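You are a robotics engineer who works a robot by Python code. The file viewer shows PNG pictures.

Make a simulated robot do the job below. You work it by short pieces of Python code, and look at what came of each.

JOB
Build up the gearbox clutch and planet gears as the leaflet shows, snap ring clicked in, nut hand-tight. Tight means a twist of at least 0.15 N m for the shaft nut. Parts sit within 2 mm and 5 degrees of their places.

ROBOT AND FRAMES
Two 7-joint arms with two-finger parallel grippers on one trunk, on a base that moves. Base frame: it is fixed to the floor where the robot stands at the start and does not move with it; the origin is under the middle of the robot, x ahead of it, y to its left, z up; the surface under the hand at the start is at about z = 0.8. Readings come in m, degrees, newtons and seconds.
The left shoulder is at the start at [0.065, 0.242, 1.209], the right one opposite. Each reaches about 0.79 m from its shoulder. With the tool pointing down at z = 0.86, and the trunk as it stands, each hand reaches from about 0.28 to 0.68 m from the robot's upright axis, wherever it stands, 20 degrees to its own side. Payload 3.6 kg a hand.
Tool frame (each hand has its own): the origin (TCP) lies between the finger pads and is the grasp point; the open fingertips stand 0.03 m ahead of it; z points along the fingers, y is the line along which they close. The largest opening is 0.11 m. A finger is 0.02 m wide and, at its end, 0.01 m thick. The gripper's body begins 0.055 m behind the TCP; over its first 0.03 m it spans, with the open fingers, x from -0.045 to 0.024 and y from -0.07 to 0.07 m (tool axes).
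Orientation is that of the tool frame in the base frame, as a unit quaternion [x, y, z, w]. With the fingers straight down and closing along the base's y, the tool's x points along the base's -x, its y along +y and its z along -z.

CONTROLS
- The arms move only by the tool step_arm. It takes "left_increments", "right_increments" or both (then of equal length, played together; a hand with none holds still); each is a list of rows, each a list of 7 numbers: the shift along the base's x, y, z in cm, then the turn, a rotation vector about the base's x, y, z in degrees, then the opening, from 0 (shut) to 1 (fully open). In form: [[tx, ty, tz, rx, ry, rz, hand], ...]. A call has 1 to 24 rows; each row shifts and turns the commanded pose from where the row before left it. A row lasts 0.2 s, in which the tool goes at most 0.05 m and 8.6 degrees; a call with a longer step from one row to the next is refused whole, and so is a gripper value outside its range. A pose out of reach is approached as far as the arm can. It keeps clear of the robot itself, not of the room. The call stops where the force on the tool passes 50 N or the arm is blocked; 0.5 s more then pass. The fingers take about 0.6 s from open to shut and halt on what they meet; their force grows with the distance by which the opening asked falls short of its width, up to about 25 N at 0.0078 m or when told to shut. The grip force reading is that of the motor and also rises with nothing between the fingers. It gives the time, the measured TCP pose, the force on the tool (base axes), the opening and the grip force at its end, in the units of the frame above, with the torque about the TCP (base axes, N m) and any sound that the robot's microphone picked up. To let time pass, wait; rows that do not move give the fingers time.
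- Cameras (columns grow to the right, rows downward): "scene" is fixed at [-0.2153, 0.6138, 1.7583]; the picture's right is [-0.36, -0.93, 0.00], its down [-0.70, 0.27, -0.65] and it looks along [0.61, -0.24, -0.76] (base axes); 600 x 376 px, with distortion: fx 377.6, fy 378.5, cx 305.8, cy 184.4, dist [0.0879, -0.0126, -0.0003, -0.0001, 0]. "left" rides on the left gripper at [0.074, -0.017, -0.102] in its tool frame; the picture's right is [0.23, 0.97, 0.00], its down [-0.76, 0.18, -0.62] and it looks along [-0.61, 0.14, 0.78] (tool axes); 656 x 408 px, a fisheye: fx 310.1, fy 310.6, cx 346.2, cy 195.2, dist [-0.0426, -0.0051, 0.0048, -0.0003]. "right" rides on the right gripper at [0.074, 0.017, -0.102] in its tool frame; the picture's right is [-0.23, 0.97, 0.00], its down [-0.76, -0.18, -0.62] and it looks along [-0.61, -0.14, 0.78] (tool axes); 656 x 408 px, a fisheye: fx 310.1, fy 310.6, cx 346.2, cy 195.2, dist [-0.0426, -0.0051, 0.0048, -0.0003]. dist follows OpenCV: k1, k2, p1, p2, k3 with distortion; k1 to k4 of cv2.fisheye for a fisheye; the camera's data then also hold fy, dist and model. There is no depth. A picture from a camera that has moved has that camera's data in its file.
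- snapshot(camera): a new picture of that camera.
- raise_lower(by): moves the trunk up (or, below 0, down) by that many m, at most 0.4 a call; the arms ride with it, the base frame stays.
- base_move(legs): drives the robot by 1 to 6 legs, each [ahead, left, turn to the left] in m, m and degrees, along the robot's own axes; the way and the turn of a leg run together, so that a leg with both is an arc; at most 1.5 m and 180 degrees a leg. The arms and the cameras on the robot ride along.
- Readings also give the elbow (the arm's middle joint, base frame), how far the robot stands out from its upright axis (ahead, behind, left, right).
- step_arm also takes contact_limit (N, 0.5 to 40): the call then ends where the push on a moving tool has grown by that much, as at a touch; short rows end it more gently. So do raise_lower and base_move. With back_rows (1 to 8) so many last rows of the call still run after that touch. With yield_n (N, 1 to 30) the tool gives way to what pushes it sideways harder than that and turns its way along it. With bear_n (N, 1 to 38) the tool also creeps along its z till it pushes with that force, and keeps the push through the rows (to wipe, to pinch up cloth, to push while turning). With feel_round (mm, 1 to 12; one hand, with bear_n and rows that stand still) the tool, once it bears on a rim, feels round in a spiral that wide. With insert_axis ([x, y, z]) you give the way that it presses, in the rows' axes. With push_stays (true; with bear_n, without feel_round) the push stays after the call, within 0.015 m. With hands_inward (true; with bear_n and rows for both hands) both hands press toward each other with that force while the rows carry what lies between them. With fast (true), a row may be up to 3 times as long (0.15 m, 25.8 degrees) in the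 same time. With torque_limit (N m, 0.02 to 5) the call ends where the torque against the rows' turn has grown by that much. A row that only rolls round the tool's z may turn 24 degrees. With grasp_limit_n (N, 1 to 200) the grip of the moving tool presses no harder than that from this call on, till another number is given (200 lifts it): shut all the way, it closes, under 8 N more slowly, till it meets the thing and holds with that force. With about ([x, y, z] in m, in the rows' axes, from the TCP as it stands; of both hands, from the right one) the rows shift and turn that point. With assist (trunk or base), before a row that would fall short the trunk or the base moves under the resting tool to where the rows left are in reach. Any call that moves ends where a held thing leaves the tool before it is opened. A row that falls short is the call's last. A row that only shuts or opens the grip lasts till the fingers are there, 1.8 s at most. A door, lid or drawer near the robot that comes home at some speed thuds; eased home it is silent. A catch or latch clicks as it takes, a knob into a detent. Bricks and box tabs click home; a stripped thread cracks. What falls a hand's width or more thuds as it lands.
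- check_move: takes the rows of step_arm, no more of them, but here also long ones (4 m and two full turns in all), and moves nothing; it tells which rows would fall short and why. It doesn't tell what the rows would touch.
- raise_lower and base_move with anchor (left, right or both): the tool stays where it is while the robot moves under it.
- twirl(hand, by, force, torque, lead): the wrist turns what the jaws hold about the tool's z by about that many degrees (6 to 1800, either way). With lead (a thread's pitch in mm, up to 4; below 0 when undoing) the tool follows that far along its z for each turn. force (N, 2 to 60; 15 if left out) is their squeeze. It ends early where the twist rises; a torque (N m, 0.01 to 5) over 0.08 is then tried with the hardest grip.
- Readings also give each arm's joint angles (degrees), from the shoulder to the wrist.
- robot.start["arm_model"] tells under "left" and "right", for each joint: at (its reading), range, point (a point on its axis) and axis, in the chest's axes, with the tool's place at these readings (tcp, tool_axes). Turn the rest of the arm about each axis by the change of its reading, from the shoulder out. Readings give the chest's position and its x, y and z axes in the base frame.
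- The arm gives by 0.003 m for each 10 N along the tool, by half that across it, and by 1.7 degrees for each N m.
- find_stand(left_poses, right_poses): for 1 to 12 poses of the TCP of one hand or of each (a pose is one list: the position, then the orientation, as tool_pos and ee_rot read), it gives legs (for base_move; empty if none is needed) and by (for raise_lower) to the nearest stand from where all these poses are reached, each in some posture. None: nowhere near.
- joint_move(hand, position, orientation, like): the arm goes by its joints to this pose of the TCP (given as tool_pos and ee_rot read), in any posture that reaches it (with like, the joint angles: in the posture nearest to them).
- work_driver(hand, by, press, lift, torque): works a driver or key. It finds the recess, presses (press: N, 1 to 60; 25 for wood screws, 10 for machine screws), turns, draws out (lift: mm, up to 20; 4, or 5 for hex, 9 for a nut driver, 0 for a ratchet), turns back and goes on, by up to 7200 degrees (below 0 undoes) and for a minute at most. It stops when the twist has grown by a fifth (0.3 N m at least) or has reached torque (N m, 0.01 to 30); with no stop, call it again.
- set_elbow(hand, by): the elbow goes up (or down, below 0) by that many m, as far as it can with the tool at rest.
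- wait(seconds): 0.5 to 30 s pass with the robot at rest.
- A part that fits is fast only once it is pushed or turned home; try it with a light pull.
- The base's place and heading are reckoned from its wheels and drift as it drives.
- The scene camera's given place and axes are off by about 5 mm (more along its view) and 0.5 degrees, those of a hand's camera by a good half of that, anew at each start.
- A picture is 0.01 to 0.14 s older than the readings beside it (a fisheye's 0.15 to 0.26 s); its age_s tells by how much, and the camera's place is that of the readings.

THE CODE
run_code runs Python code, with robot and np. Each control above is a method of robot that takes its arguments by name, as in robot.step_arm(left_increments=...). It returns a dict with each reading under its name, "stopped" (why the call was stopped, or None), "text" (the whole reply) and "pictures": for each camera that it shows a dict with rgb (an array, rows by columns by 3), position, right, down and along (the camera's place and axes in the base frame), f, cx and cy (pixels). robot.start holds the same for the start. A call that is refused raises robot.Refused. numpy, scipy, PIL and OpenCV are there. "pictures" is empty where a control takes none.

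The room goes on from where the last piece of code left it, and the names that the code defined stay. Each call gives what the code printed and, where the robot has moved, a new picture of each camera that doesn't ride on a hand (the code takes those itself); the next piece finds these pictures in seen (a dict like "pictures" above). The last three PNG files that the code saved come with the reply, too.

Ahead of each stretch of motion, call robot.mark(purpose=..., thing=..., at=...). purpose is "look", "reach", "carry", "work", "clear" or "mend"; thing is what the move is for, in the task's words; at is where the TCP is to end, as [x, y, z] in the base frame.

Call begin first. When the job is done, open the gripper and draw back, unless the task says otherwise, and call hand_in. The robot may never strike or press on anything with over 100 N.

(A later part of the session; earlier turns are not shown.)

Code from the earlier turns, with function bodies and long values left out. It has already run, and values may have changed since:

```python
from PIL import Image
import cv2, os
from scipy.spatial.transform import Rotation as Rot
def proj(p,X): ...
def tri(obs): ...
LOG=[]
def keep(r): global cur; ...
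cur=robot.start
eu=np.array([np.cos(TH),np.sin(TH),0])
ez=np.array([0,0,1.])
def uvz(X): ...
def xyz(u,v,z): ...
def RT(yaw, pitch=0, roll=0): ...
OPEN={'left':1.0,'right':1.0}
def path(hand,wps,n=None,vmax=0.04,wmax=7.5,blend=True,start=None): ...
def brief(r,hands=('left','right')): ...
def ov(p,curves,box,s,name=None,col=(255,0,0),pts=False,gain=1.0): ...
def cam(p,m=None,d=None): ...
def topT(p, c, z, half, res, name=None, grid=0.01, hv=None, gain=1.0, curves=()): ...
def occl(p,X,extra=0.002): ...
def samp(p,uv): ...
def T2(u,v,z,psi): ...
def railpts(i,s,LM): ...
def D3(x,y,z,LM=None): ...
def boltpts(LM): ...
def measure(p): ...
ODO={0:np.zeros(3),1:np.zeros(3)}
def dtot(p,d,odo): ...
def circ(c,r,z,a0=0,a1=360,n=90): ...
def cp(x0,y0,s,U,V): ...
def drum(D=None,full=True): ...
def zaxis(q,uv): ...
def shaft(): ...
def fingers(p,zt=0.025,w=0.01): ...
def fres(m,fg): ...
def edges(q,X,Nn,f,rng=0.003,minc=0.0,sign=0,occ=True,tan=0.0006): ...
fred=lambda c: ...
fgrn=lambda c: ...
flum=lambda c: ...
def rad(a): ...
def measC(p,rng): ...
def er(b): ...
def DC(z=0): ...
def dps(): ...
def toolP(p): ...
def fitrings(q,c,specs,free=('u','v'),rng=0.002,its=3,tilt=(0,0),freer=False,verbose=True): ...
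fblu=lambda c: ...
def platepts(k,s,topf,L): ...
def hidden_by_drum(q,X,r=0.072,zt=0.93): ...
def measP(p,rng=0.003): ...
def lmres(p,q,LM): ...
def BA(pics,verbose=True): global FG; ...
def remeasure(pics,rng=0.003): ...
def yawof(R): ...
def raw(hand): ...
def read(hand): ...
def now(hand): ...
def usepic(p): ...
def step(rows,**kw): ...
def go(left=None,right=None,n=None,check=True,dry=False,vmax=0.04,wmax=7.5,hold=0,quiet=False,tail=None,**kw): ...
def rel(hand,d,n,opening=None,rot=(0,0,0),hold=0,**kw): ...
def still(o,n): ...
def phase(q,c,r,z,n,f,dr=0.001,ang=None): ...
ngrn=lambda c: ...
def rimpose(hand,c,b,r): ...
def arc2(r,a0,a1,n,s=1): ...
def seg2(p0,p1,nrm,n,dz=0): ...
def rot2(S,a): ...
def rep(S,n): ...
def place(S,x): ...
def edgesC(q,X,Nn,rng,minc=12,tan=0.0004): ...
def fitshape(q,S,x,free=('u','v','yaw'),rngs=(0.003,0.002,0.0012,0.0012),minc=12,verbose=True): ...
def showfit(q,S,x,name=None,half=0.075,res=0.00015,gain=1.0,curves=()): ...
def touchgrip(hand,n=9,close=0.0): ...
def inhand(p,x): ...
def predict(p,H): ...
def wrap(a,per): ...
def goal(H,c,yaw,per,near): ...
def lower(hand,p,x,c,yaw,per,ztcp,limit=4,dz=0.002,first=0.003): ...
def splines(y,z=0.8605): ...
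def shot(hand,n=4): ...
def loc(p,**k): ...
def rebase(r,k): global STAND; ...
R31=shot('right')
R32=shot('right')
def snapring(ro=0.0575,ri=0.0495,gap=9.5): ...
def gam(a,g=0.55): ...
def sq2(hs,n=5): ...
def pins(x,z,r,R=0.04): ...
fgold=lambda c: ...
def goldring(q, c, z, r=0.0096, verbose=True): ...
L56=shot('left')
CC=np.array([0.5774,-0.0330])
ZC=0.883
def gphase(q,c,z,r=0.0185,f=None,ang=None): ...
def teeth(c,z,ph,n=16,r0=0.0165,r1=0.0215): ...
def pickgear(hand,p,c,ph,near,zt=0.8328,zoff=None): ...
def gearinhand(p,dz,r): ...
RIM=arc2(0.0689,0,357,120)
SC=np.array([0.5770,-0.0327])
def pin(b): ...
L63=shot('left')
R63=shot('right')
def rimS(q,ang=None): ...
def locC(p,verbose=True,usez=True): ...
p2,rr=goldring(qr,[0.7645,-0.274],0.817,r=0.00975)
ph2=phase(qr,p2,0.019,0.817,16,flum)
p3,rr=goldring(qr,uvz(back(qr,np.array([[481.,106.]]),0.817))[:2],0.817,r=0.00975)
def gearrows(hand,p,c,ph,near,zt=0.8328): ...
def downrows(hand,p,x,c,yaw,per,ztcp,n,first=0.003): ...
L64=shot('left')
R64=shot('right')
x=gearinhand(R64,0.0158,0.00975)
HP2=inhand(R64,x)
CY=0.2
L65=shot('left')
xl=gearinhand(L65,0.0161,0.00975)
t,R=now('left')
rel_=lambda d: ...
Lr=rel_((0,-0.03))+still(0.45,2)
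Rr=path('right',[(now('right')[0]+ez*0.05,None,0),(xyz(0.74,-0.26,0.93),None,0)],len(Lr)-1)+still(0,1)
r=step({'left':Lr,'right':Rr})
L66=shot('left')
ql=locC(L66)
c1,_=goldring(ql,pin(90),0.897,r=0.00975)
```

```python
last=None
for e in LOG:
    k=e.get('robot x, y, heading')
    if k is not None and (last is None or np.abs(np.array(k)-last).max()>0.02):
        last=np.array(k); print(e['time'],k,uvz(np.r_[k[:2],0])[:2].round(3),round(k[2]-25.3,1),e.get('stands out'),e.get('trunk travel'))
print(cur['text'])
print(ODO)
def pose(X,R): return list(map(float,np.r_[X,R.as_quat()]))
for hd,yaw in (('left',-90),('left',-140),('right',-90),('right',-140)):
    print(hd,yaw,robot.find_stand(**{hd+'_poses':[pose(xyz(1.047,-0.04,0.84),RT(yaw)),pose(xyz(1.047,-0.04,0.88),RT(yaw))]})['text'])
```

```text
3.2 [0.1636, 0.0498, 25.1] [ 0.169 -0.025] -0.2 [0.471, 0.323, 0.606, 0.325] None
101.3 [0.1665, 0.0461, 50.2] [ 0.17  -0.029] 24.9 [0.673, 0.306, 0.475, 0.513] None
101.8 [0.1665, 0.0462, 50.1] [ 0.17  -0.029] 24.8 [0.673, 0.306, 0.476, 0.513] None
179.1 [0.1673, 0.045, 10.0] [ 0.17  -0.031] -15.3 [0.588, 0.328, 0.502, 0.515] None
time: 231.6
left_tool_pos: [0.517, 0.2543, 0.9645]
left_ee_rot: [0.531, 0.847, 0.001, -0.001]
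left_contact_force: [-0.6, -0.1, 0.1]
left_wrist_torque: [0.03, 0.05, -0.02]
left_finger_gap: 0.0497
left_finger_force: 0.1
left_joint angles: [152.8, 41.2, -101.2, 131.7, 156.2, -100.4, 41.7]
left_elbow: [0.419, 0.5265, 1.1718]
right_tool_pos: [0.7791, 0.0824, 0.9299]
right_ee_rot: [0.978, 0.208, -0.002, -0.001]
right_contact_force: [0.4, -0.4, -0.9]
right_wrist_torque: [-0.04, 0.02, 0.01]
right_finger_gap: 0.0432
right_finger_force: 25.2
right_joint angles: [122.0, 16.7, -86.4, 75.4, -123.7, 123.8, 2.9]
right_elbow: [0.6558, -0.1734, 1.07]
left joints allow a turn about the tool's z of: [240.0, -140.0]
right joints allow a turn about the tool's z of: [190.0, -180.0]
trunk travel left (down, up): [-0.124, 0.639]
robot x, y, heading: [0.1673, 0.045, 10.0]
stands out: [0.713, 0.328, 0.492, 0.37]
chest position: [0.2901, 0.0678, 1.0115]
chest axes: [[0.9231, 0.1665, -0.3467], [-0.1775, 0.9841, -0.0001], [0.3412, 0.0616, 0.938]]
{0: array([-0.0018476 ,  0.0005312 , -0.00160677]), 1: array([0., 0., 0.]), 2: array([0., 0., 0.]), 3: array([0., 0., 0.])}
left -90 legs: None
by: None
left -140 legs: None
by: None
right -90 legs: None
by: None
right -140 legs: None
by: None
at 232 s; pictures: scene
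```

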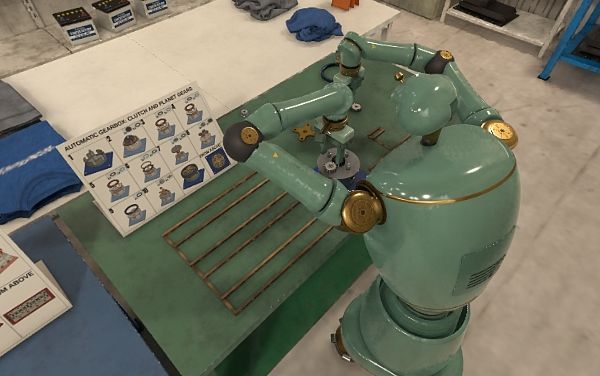

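```python
def standT(res):
    if res.get('legs') is None: return None
    x,y,hd=cur['robot x, y, heading']; out=[]
    for a,l,t in res['legs']:
        c,s=np.cos(np.radians(hd)),np.sin(np.radians(hd)); x+=c*a-s*l; y+=s*a+c*l; hd+=t
        out.append((uvz(np.r_[x,y,0])[:2].round(3).tolist(),round(hd-25.3,1)))
    return res['legs'],out,res['by']
def tiltR(yaw,b,t): return Rot.from_rotvec(np.radians(t)*np.cross(-ez,er(b)))*RT(yaw)
import time
for hd in ('left','right'):
    for tl in (10,20,30,45,60):
        for yaw in (-180,0,-90):
            t0=time.time(); res=robot.find_stand(**{hd+'_poses':[pose(xyz(1.047,-0.04,0.84)-0.02*np.sin(np.radians(tl))*eu,tiltR(yaw,0,tl))]}); print(hd,tl,yaw,standT(res))
for yaw in (-120,-90,60):
    print('ring',yaw,standT(robot.find_stand(right_poses=[pose(xyz(0.915,-0.48,0.835),RT(yaw))])))
```

```text
left 10 -180 None
left 10 0 None
left 10 -90 None
left 20 -180 ([[0.0, 0.0, -30.0]], [([0.17, -0.031], -45.3)], 0.0)
left 20 0 ([[0.0, 0.0, -30.0]], [([0.17, -0.031], -45.3)], 0.0)
left 20 -90 ([[0.0, 0.0, -30.0]], [([0.17, -0.031], -45.3)], 0.0)
left 30 -180 ([[0.0, 0.0, -30.0]], [([0.17, -0.031], -45.3)], 0.0)
left 30 0 ([[0.0, 0.0, -30.0]], [([0.17, -0.031], -45.3)], 0.0)
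left 30 -90 ([[0.0, 0.0, -30.0]], [([0.17, -0.031], -45.3)], 0.0)
left 45 -180 ([[0.0, 0.0, -30.0]], [([0.17, -0.031], -45.3)], 0.0)
left 45 0 ([[0.0, 0.0, -30.0]], [([0.17, -0.031], -45.3)], 0.0)
left 45 -90 ([[0.0, 0.0, -30.0]], [([0.17, -0.031], -45.3)], 0.0)
left 60 -180 ([[0.0, 0.0, -15.0]], [([0.17, -0.031], -30.3)], 0.0)
left 60 0 ([[0.0, 0.0, -15.0]], [([0.17, -0.031], -30.3)], 0.0)
left 60 -90 ([[0.0, 0.0, -15.0]], [([0.17, -0.031], -30.3)], 0.0)
right 10 -180 ([[0.0, 0.0, 60.0]], [([0.17, -0.031], 44.7)], 0.0)
right 10 0 None
right 10 -90 ([[0.0, 0.0, 60.0]], [([0.17, -0.031], 44.7)], 0.0)
right 20 -180 ([[0.0, 0.0, 60.0]], [([0.17, -0.031], 44.7)], 0.0)
right 20 0 ([[0.0, 0.0, 60.0]], [([0.17, -0.031], 44.7)], 0.0)
right 20 -90 ([[0.0, 0.0, 60.0]], [([0.17, -0.031], 44.7)], 0.0)
right 30 -180 ([[0.0, 0.0, 60.0]], [([0.17, -0.031], 44.7)], 0.0)
right 30 0 ([[0.0, 0.0, 60.0]], [([0.17, -0.031], 44.7)], 0.0)
right 30 -90 ([[0.0, 0.0, 60.0]], [([0.17, -0.031], 44.7)], 0.0)
right 45 -180 ([[0.0, 0.0, 60.0]], [([0.17, -0.031], 44.7)], 0.0)
right 45 0 ([[0.0, 0.0, 60.0]], [([0.17, -0.031], 44.7)], 0.0)
right 45 -90 ([[0.0, 0.0, 60.0]], [([0.17, -0.031], 44.7)], 0.0)
right 60 -180 ([[0.0, 0.0, 60.0]], [([0.17, -0.031], 44.7)], 0.0)
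right 60 0 ([[0.0, 0.0, 60.0]], [([0.17, -0.031], 44.7)], 0.0)
right 60 -90 ([[0.0, 0.0, 60.0]], [([0.17, -0.031], 44.7)], 0.0)
ring -120 ([[0.075, -0.3, 0.0], [0.0, 0.0, 60.0]], [([0.164, -0.34], -15.3), ([0.164, -0.34], 44.7)], 0.0)
ring -90 ([[0.075, -0.3, 0.0], [0.0, 0.0, 60.0]], [([0.164, -0.34], -15.3), ([0.164, -0.34], 44.7)], 0.0)
ring 60 ([[0.075, -0.3, 0.0], [0.0, 0.0, 60.0]], [([0.164, -0.34], -15.3), ([0.164, -0.34], 44.7)], 0.0)
at 232 s; pictures: scene
```

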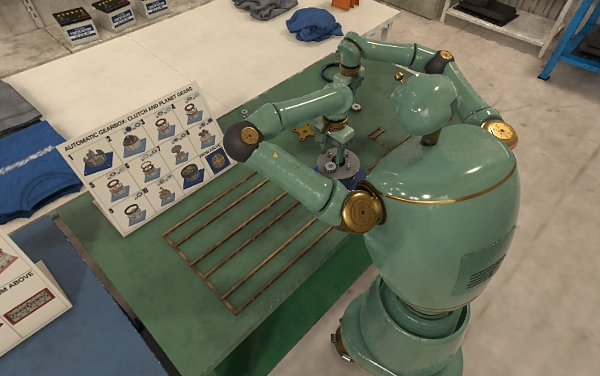

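```python
NUT0=xyz(1.047,-0.04,0.815); ims=[]; V=[]
for nm in [k for k in globals() if k[0] in 'LR' and k[1:].isdigit()]:
    p=globals()[nm]
    try: q=cam(p)
    except Exception as e: continue
    d=np.linalg.norm(q['position']-NUT0)
    if d<0.5 and (NUT0-q['position'])@q['along']>0.05 and not occl(q,NUT0[None],0.004)[0]:
        uv=proj(q,NUT0); w=int(310*0.03/d); x0,y0=int(uv[0])-w,int(uv[1])-w
        if x0<0 or y0<0 or x0+2*w>656 or y0+2*w>408: continue
        print(nm,uv.round(1),round(d,3),uvz(q['position']).round(3),x0,y0,w); V.append(nm)
        a=cv2.resize(p['rgb'][y0:y0+2*w,x0:x0+2*w],(400,400),interpolation=cv2.INTER_CUBIC); cv2.putText(a,nm,(5,20),0,0.7,(255,255,0),2); ims.append(a)
while len(ims)%4: ims.append(np.zeros_like(ims[0]))
Image.fromarray(np.vstack([np.hstack(ims[i:i+4]) for i in range(0,len(ims),4)])).save('a.png')
def virt(hand,X,R,heading,base=None,via=None):
    """would the pose be in reach, were the base at base (u,v) with that heading (table frame)?"""
    x,y,hd=cur['robot x, y, heading']; B0=np.array([x,y,0]); B1=B0 if base is None else xyz(*base,0)
    Z=Rot.from_euler('z',hd-25.3-heading,degrees=True); X2=B0+Z.apply(X-B1); R2=Z*R
    t,R0=read(hand); mid=X2+ez*0.1
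    rows=[list(map(float,np.r_[(mid-t)*100,np.degrees((R2*R0.inv()).as_rotvec()),OPEN[hand]])),[0,0,-10.,0,0,0,OPEN[hand]]]
    return robot.check_move(**{hand+'_increments':rows})['text']
for hdg in (-45,-55,-60):
    for tl in (0,5,10,15):
        print('left',hdg,tl,virt('left',xyz(1.047,-0.04,0.84)-0.025*np.sin(np.radians(tl))*eu,tiltR(-180,0,tl),hdg)[:330])
```

```text
R31 [578.1  29.6] 0.321 [0.849 0.043 1.055] 550 1 28
R32 [544.8 150.7] 0.214 [0.921 0.047 0.964] 501 107 43
L53 [510.8 230. ] 0.42 [0.772 0.155 1.065] 488 208 22
L54 [510.8 230. ] 0.42 [0.772 0.155 1.065] 488 208 22
L55 [510.8 230. ] 0.42 [0.772 0.155 1.065] 488 208 22
L56 [511.2 229.7] 0.419 [0.772 0.155 1.064] 489 207 22
left -45 0 left hand would fall short: row 1, 2 (row 1: the arm is stretched; short by 0.022 m and 2.0 degrees; the last pose is in reach with the trunk moved by -0.05 m; with assist the robot looks for a place from which the rows are in reach)
left -45 5 every row is in reach
left -45 10 every row is in reach
left -45 15 every row is in reach
left -55 0 left hand would fall short: row 1 (row 1: the arm is stretched; short by 0.008 m and 1.0 degrees; another posture of the arm reaches the last pose; with assist the robot looks for a place from which the rows are in reach)
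left -55 5 every row is in reach
left -55 10 every row is in reach
left -55 15 every row is in reach
left -60 0 left hand would fall short: row 1 (row 1: the arm is stretched; short by 0.005 m and 0.0 degrees; another posture of the arm reaches the last pose; with assist the robot looks for a place from which the rows are in reach)
left -60 5 every row is in reach
left -60 10 every row is in reach
left -60 15 every row is in reach
at 232 s; pictures: scene, a.png
```

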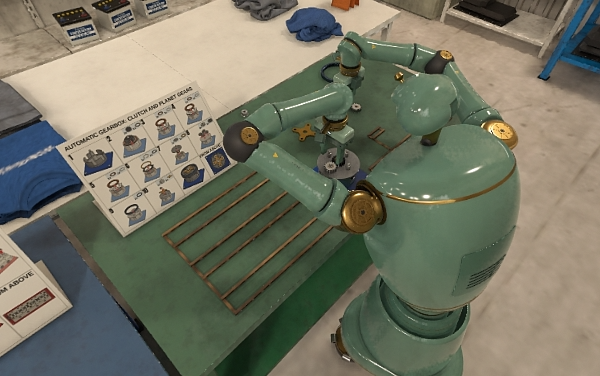

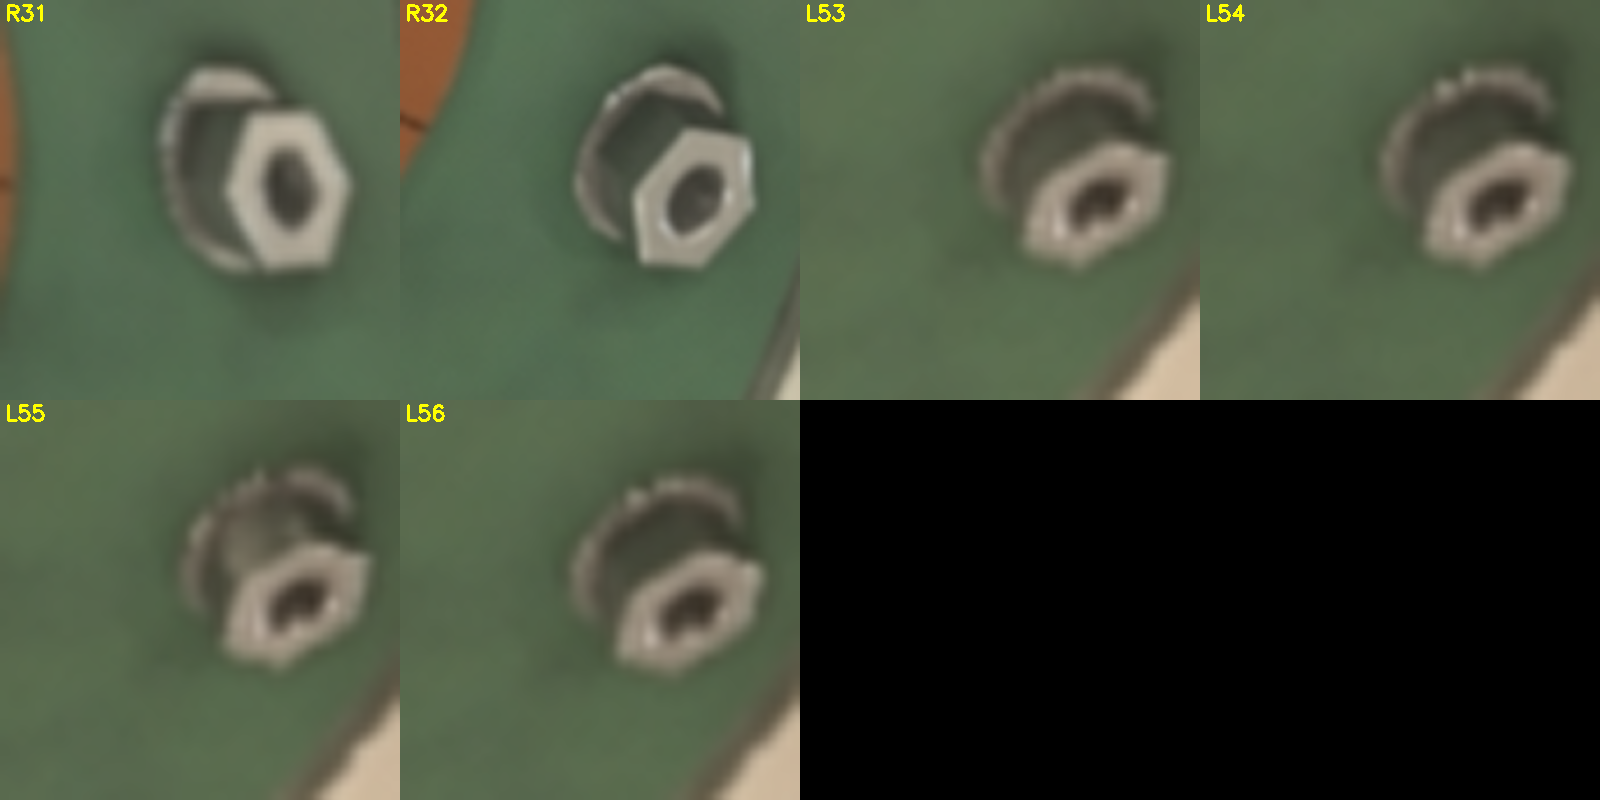

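```python
def px(x0,y0,w,X,Y): return np.array([[x0+(X+.5)*2*w/400-.5,y0+(Y+.5)*2*w/400-.5]])
obs=[(cam(R31),px(550,1,28,289,189)),(cam(R32),px(501,107,43,294,198)),(cam(L56),px(489,207,22,290,208))]
X,res=tri(obs); print(uvz(X).round(4),np.round(res,4))
def hexS(af,n=5): return rep(seg2((af/2,-af*0.22),(af/2,af*0.22),(1,0),n),6)
c=uvz(X); ims=[]
for nm in ('R31','R32','L56'):
    q=cam(globals()[nm]); ims.append(topT(q,c[:2],c[2],0.03,0.00012,gain=1.3))
Image.fromarray(np.hstack(ims)).save('a.png')
```

```text
[ 1.0708 -0.0419  0.8082] [0.0004 0.0003 0.0004]
at 232 s; pictures: a.png
```

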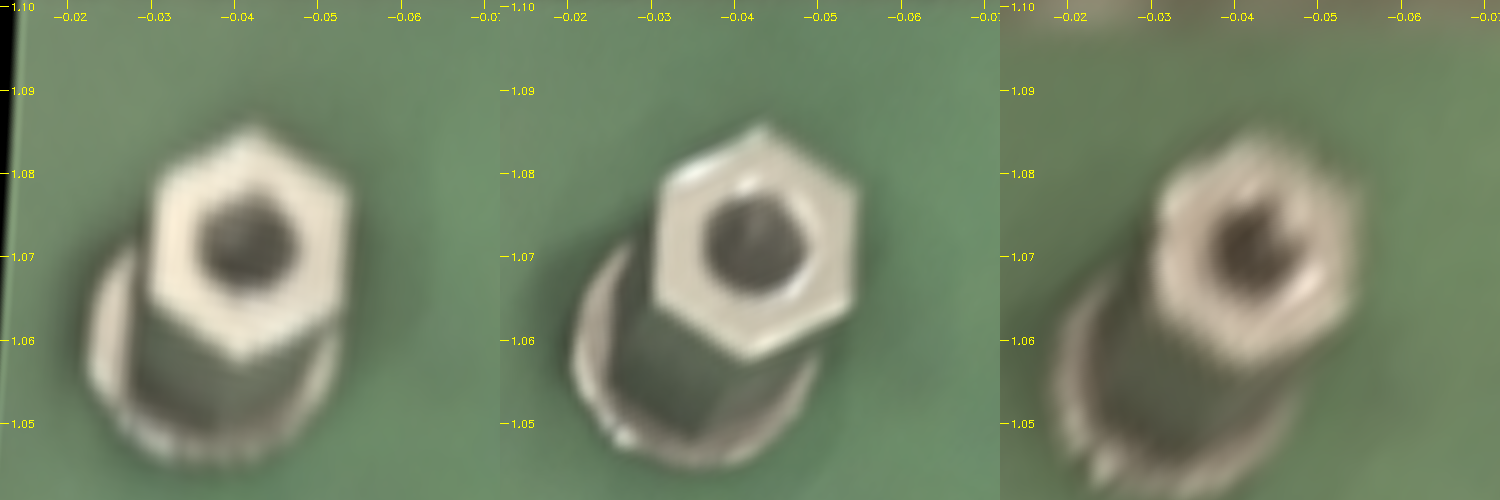

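```python
usepic(L66)
g,Rg=goal(HP2,pin(180),CY+11.25,22.5,-180); print(yawof(Rg))
robot.mark(purpose='carry',thing='planet gear 2',at=list(map(float,g+ez*0.913)))
Lr=path('left',[(xyz(0.62,0.12,0.97),RT(-110),0.42),(xyz(0.70,0.22,0.97),RT(-150),0.38)],10)
Rr=still(0,1)+path('right',[(xyz(0.69,-0.215,0.962),Rg,0),(xyz(0.56,-0.09,0.962),Rg,0),(g+ez*0.956,Rg,0)],11)+still(0,2)
Lr+=still(0.38,len(Rr)-len(Lr))
t=robot.check_move(left_increments=Lr,right_increments=Rr)['text']; print(t); assert 'every row' in t
r=step({'left':Lr,'right':Rr}); brief(r)
R67=shot('right'); q=locC(R67); x=gearinhand(R67,0.0158,0.00965); print(x,pin(180))
ov(q,[circ(SC,0.005,0.9225),circ(CC,0.0689,ZC)]+[circ(pin(b),0.003,0.909) for b in (0,90,180,270)]+teeth(SC,0.897,CY)+teeth(pin(90),0.897,CY+11.25),(230,20,460,250),5,'a.png',gain=1.2);
```

```text
-179.8
every row is in reach
t=234.6 stopped=None
 left: uvz=[0.699  0.2217 0.969 ] yaw=-149.9 zax=[ 0.004 -0.002 -1.   ] F=[0.0, -0.4, 0.0] T=[0.0, 0.0, 0.02] gap=0.042 gf=0.0 q=[141.2, 77.0, -94.5, 116.5, 163.0, -141.1, -37.7] elb=[0.53  0.433 1.053]
 right: uvz=[ 0.5363 -0.0316  0.9588] yaw=179.9 zax=[-0.002  0.    -1.   ] F=[0.7, 0.4, -0.8] T=[0.03, 0.02, 0.01] gap=0.0432 gf=24.6 q=[120.2, -7.8, -70.8, 102.7, -124.7, 132.4, 50.4] elb=[ 0.553 -0.306  1.067]
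left joints allow a turn about the tool's z of: [130.0, -220.0]
right joints allow a turn about the tool's z of: [140.0, -230.0]
loc right rails 66 bolts [] plate 7 rms 0.35 e [ 1.35 -1.14 -1.34] [-0.05 -0.17 -0.38]
{'a': 0.0, 'b': 0.0, 's': 1.0, 'yaw': 0.0, 'u': 0.577, 'v': -0.0323, 'z': 0.8835} 57 / 120 mad px 0.11
gold [ 0.5379 -0.033 ] r 9.62 60 mad mm 0.03
{'u': np.float64(0.5379335734470166), 'v': np.float64(-0.033020601986166666), 'z': np.float64(0.9412108675423976), 'yaw': np.float64(190.748215096389)} [ 0.53740024 -0.03313963]
at 235 s; pictures: scene, a.png
```

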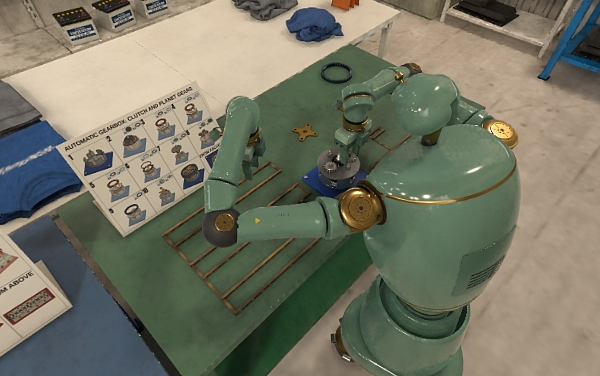

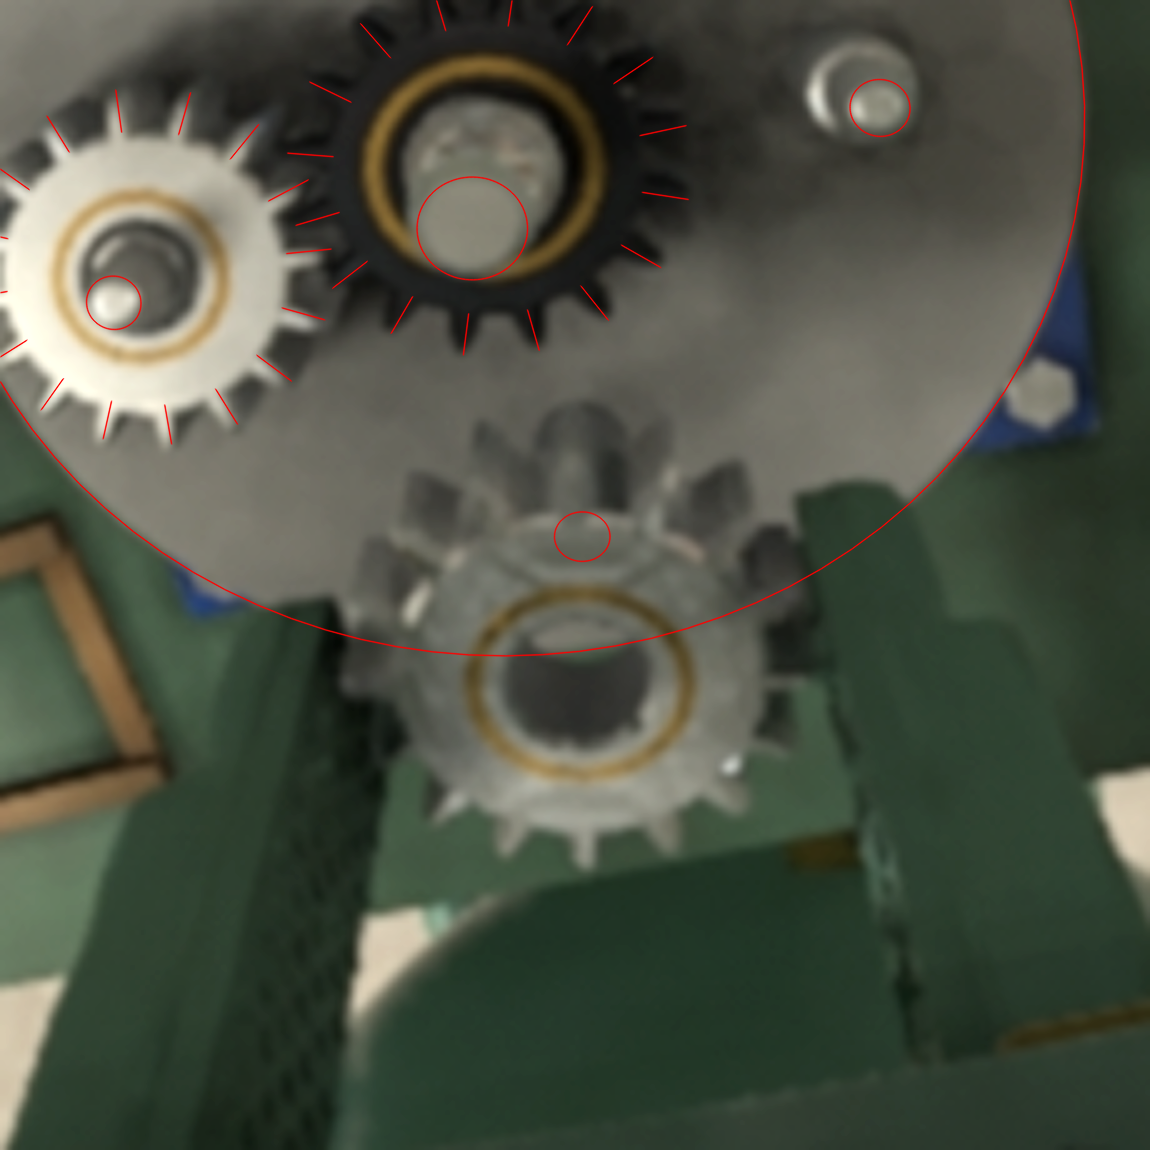

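```python
PL=[90]
def overlay(q,name='a.png',box=(230,20,460,250),s=5,gain=1.2):
    C=[circ(SC,0.005,0.9225),circ(CC,0.0689,ZC)]+[circ(pin(b),0.003,0.909) for b in (0,90,180,270)]+teeth(SC,0.897,CY)
    for b in PL: C+=teeth(pin(b),0.897,CY+11.25)
    ov(q,C,box,s,name,gain=gain)
def seatplanet(hand,p,x,b):
    r=step({hand:downrows(hand,p,x,pin(b),CY+11.25,22.5,0.930,4)+still(0,2)}); brief(r,[hand])
    p=shot(hand); q=locC(p); x=gearinhand(p,0.0158,0.00965); print(x,pin(b)); overlay(q,'a.png',(270,60,420,210),7)
    e=np.hypot(x['u']-pin(b)[0],x['v']-pin(b)[1]); assert e<0.0025
    r=step({hand:downrows(hand,p,x,pin(b),CY+11.25,22.5,0.9085,12,first=0.0005)},contact_limit=5); brief(r,[hand])
    r=keep(robot.wait(seconds=0.5)); print(r[hand+'_contact_force'])
    p2=shot(hand); q=locC(p2); x=gearinhand(p2,0.0158,0.00965); print(x,pin(b)); overlay(q,'b.png')
    return p,p2
R68,R69=seatplanet('right',R67,x,180)
```

```text
corr [-0.51 -0.12] [-0.    0.06  0.7 ]
t=236.1 stopped=None
 right: uvz=[ 0.537  -0.0314  0.9294] yaw=-179.2 zax=[ 0.  0. -1.] F=[1.5, -1.1, 2.1] T=[0.01, -0.07, -0.02] gap=0.0432 gf=25.9 q=[117.0, -7.5, -73.3, 104.7, -126.2, 129.9, 51.6] elb=[ 0.555 -0.311  1.05 ]
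right joints allow a turn about the tool's z of: [140.0, -230.0]
loc right rails 56 bolts [] plate 2 rms 0.25 e [ 0.18 -0.39  0.44] [ 0.16 -0.06  0.18]
{'a': 0.0, 'b': 0.0, 's': 1.0, 'yaw': 0.0, 'u': 0.5769, 'v': -0.0321, 'z': 0.883} 58 / 120 mad px 0.13
gold [ 0.538 -0.034] r 9.62 60 mad mm 0.02
{'u': np.float64(0.5379657527031408), 'v': np.float64(-0.033979961775789456), 'z': np.float64(0.9145170523878786), 'yaw': np.float64(-168.2429016090605)} [ 0.53740024 -0.03313963]
corr [-0.55  0.88] [-0.17 -0.01 -0.31]
t=239.0 stopped=stopped in row 12 (right hand): the force on the tool changed by as much as was asked; the commanded pose now lies on the row's line, as far along as the tool got
 right: uvz=[ 0.5369 -0.0315  0.9137] yaw=-179.6 zax=[-0.004  0.001 -1.   ] F=[-1.1, -0.8, -0.4] T=[0.0, 0.03, 0.01] gap=0.0432 gf=24.6 q=[114.9, -7.4, -74.9, 105.8, -127.2, 128.5, 53.3] elb=[ 0.557 -0.313  1.034]
right joints allow a turn about the tool's z of: [140.0, -230.0]
stopped in row 12 (right hand): the force on the tool changed by as much as was asked; the commanded pose now lies on the row's line, as far along as the tool got
[-1.5, -1.0, -0.9]
loc right rails 49 bolts [] plate 1 rms 0.35 e [ 0.43 -0.58  0.64] [-0.02 -0.06 -0.27]
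{'a': 0.0, 'b': 0.0, 's': 1.0, 'yaw': 0.0, 'u': 0.5773, 'v': -0.0317, 'z': 0.8832} 59 / 120 mad px 0.13
gold [ 0.5373 -0.0329] r 9.64 60 mad mm 0.02
{'u': np.float64(0.5372969302620552), 'v': np.float64(-0.03289367900964285), 'z': np.float64(0.8983014094299556), 'yaw': np.float64(-168.6699644200364)} [ 0.53740024 -0.03313963]
at 240 s; pictures: scene, a.png, b.png
```

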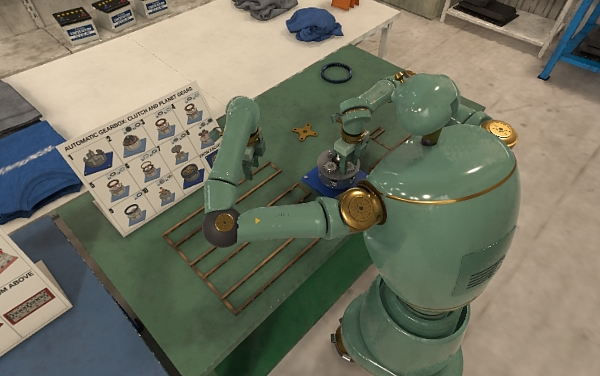

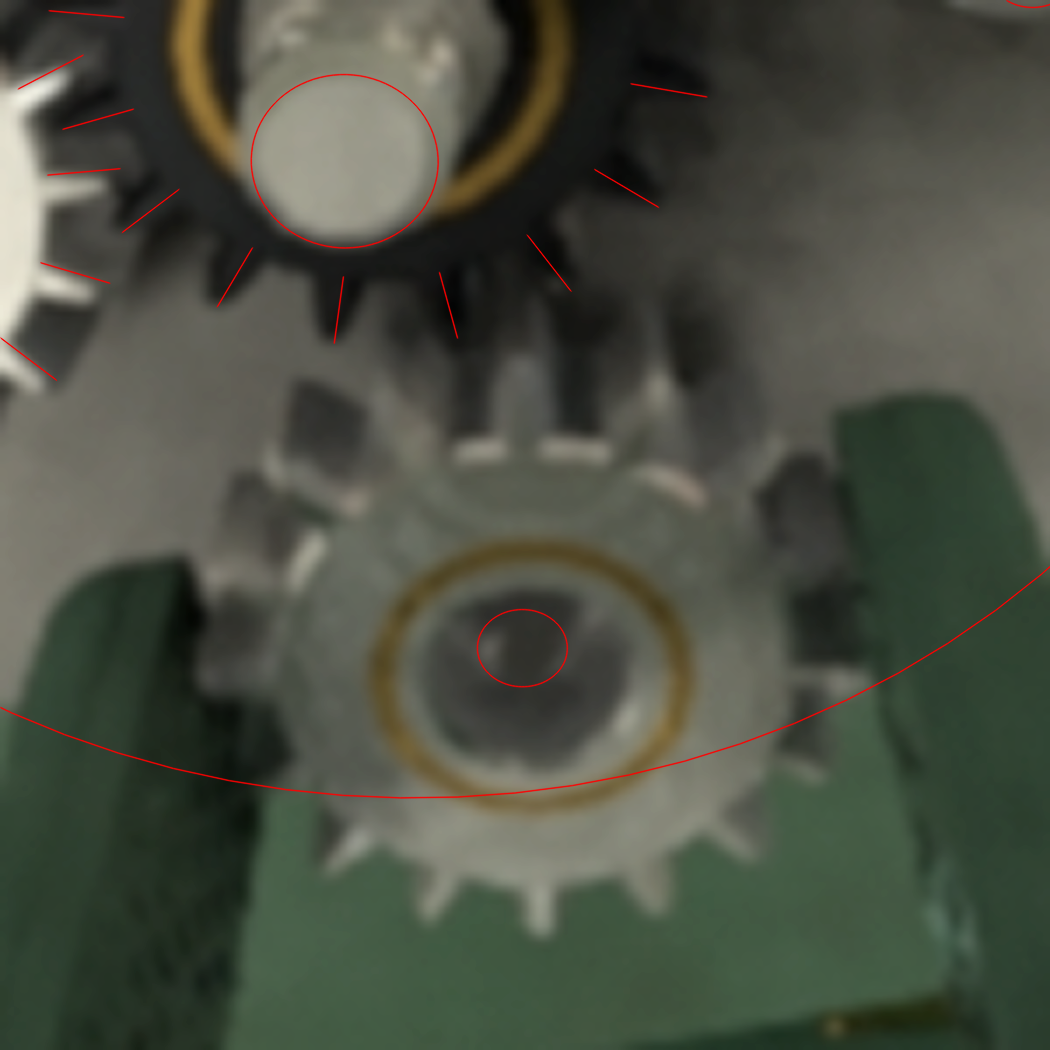

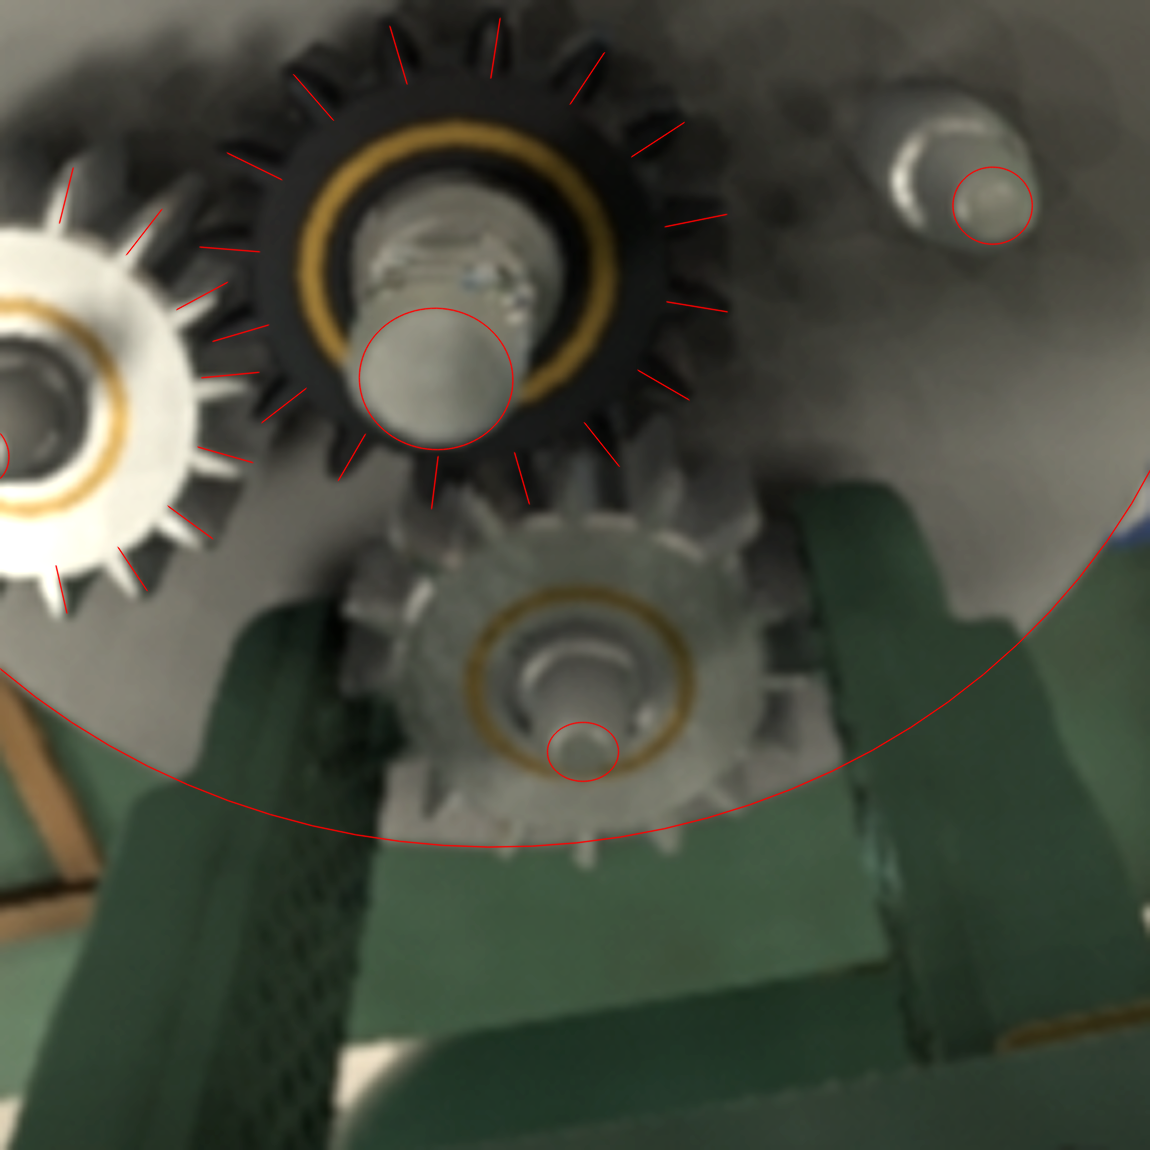

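```python
def release(hand,p,f,o=0.45):
    usepic(p); F=np.array(cur[hand+'_contact_force'][:2]); d=np.clip(F*0.012,-0.04,0.04)
    return [list(np.r_[d,-0.12,0,0,0,0]),[0,0,0,0,0,0,o],[0,0,0.3,0,0,0,o],[0,0,1.2,0,0,0,o],[0,0,1.8,0,0,0,o],[0,0,1.8,0,0,0,o]]
def endof(hand,rows):
    t,R=now(hand)
    for x in rows: t=t+np.array(x[:3])/100; R=Rot.from_rotvec(np.radians(x[3:6]))*R
    return t,R
t=now('right')[0]
robot.mark(purpose='clear',thing='planet gear 2',at=list(map(float,t*[1,1,0]+ez*0.964)))
r=step({'right':release('right',R69,0)}); PL.append(180)
robot.mark(purpose='reach',thing='planet gear 3',at=list(map(float,xyz(*p3,0.8328))))
r=go(right=[(xyz(0.61,-0.15,0.964),RT(-178),0.5),(xyz(0.755,-0.35,0.905),RT(-175),0.58),(xyz(*p3,0.878),RT(-174.9),0.58)],hold=2)
R70=shot('right'); q=cam(R70); p3,rr=goldring(q,p3,0.817,r=0.00965); ph3=phase(q,p3,0.019,0.817,16,flum); print(ph3)
topT(q,p3,0.817,0.04,0.0001,'a.png',curves=teeth(p3,0.817,ph3[0]));
```

```text
t=244.2 stopped=None
 right: uvz=[ 0.7661 -0.3643  0.88  ] yaw=-174.2 zax=[-0.001 -0.006 -1.   ] F=[0.1, 0.1, 0.3] T=[-0.01, -0.01, 0.03] gap=0.0639 gf=0.1 q=[117.9, 24.8, -91.7, 68.6, -122.7, 115.7, -15.4] elb=[ 0.5   -0.475  1.047]
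right joints allow a turn about the tool's z of: [200.0, -160.0]
gold [ 0.7685 -0.3646] r 9.6 60 mad mm 0.03
(np.float64(-6.533388372048256), np.float64(2.237487731116888))
at 244 s; pictures: scene, a.png
```

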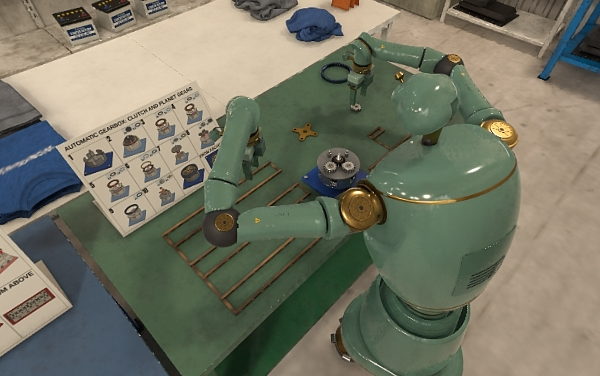

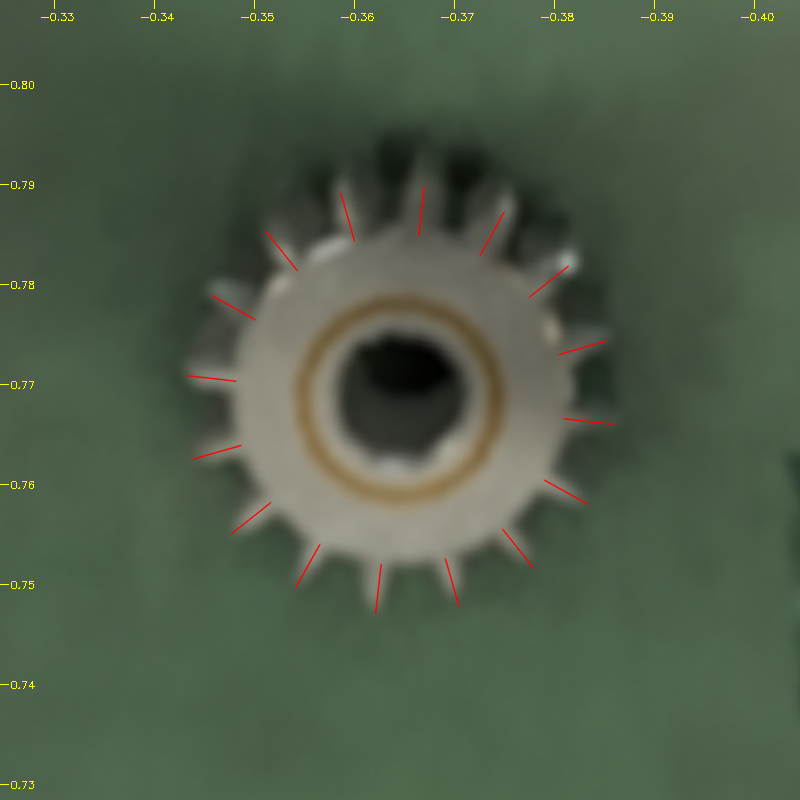

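```python
r=step({'right':gearrows('right',R70,p3+[-0.0005,0],ph3[0],-175)}); brief(r,['right'])
assert 0.040<r['right_finger_gap']<0.045
R71=shot('right'); x=gearinhand(R71,0.0158,0.00965); HP3=inhand(R71,x); print(HP3,phase(cam(R71),[x['u'],x['v']],0.019,x['z'],16,flum),wrap(x['yaw'],22.5))
g,Rg=goal(HP3,pin(0),CY+11.25,22.5,-180); t=now('right')[0]
robot.mark(purpose='carry',thing='planet gear 3',at=list(map(float,g+ez*0.913)))
r=go(right=[(t+ez*0.04,None,0),(xyz(0.665,-0.15,0.96),Rg,0),(g+ez*0.956,Rg,0)],hold=2)
R72=shot('right'); q=locC(R72); x=gearinhand(R72,0.0158,0.00965); print(x,pin(0)); overlay(q)
```

```text
yaw -175.28338837204825 dz -0.0016000000000000458
t=247.2 stopped=None
 right: uvz=[ 0.7667 -0.3639  0.8294] yaw=-174.9 zax=[-0.002 -0.002 -1.   ] F=[-0.1, -0.4, 0.9] T=[0.03, 0.0, 0.0] gap=0.0429 gf=25.0 q=[112.4, 25.0, -91.3, 69.3, -123.6, 110.4, -11.7] elb=[ 0.499 -0.478  1.018]
right joints allow a turn about the tool's z of: [200.0, -160.0]
gold [ 0.7646 -0.3638] r 9.92 60 mad mm 0.02
{'c': array([-0.00308423, -0.00088866,  0.01580126]), 'dy': np.float64(11.25)} (np.float64(-6.221131115954632), np.float64(1.2612194150489442)) -6.460791909668359
t=250.1 stopped=None
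 right: uvz=[ 0.6212 -0.0317  0.9559] yaw=-179.5 zax=[-0.004  0.001 -1.   ] F=[0.3, 0.2, -1.1] T=[0.02, 0.0, 0.0] gap=0.0429 gf=25.0 q=[123.3, -8.6, -76.7, 84.9, -123.4, 128.0, 35.0] elb=[ 0.547 -0.305  1.079]
right joints allow a turn about the tool's z of: [160.0, -210.0]
loc right rails 71 bolts [0, 1] plate 28 rms 0.33 e [ 0.09 -1.65  0.33] [-0.16 -0.06 -0.27]
{'a': 0.0, 'b': 0.0, 's': 1.0, 'yaw': 0.0, 'u': 0.5763, 'v': -0.0332, 'z': 0.8875} 50 / 120 mad px 0.28
gold [ 0.6188 -0.0339] r 9.92 60 mad mm 0.02
{'u': np.float64(0.6187520089186657), 'v': np.float64(-0.03394362576415939), 'z': np.float64(0.9360409768727501), 'yaw': np.float64(191.22884468193985)} [ 0.61739976 -0.03286037]
at 250 s; pictures: scene, a.png
```

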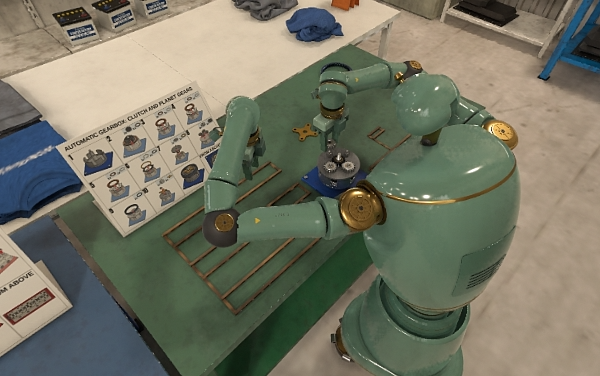

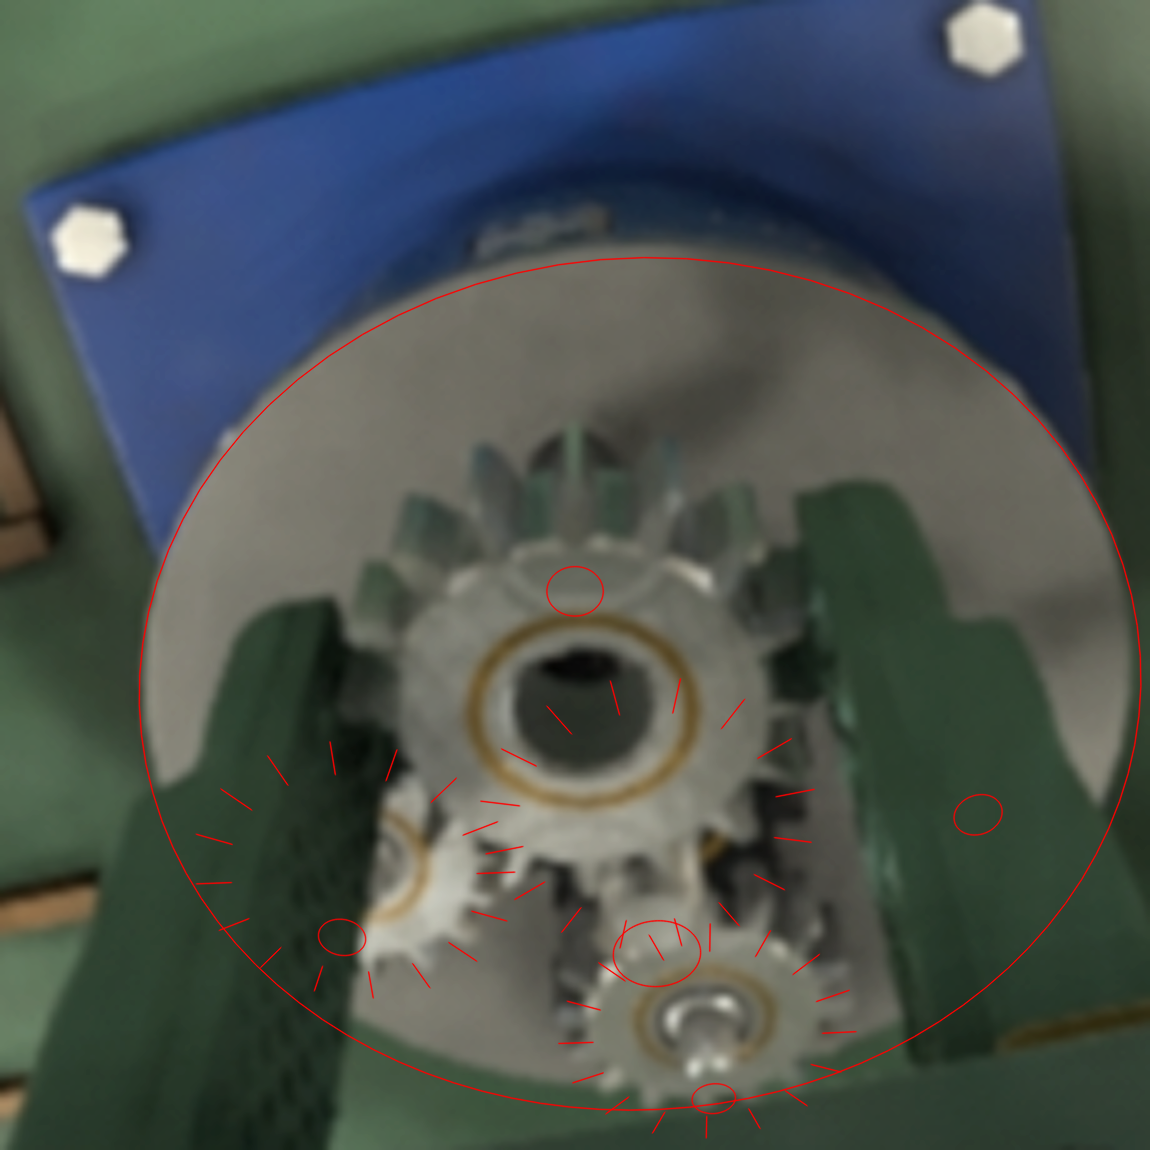

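```python
q=loc(R72,loose=1,rng=0.003); x=gearinhand(R72,0.0124,0.00965); print(x,pin(0)); overlay(q)
c,rr=goldring(q,pin(180),0.897,r=0.00965); print(pin(180))
xx=fitshape(q,RIM,dict(u=CC[0],v=CC[1],z=ZC,yaw=0),free=('u','v'),rngs=(0.0015,0.0012,0.001))
```

```text
loc right rails 71 bolts [0, 1] plate 28 rms 0.33 e [ 0.09 -1.65  0.33] [-0.16 -0.06 -0.27]
gold [ 0.6198 -0.0346] r 9.64 60 mad mm 0.02
{'u': np.float64(0.6197815348862867), 'v': np.float64(-0.03464584593954114), 'z': np.float64(0.9439071269449737), 'yaw': np.float64(191.22884468193985)} [ 0.61739976 -0.03286037]
numpy/_core/fromnumeric.py:3860: RuntimeWarning: Mean of empty slice.
  return _methods._mean(a, axis=axis, dtype=dtype,
numpy/_core/_methods.py:144: RuntimeWarning: invalid value encountered in scalar divide
  ret = ret.dtype.type(ret / rcount)
gold [ 0.5374 -0.0331] r 9.65 0 mad mm nan
[ 0.53740024 -0.03313963]
{'a': 0.0, 'b': 0.0, 's': 1.0, 'yaw': 0.0, 'u': 0.5768, 'v': -0.0332, 'z': 0.883} 53 / 120 mad px 0.17
at 250 s; pictures: a.png
```

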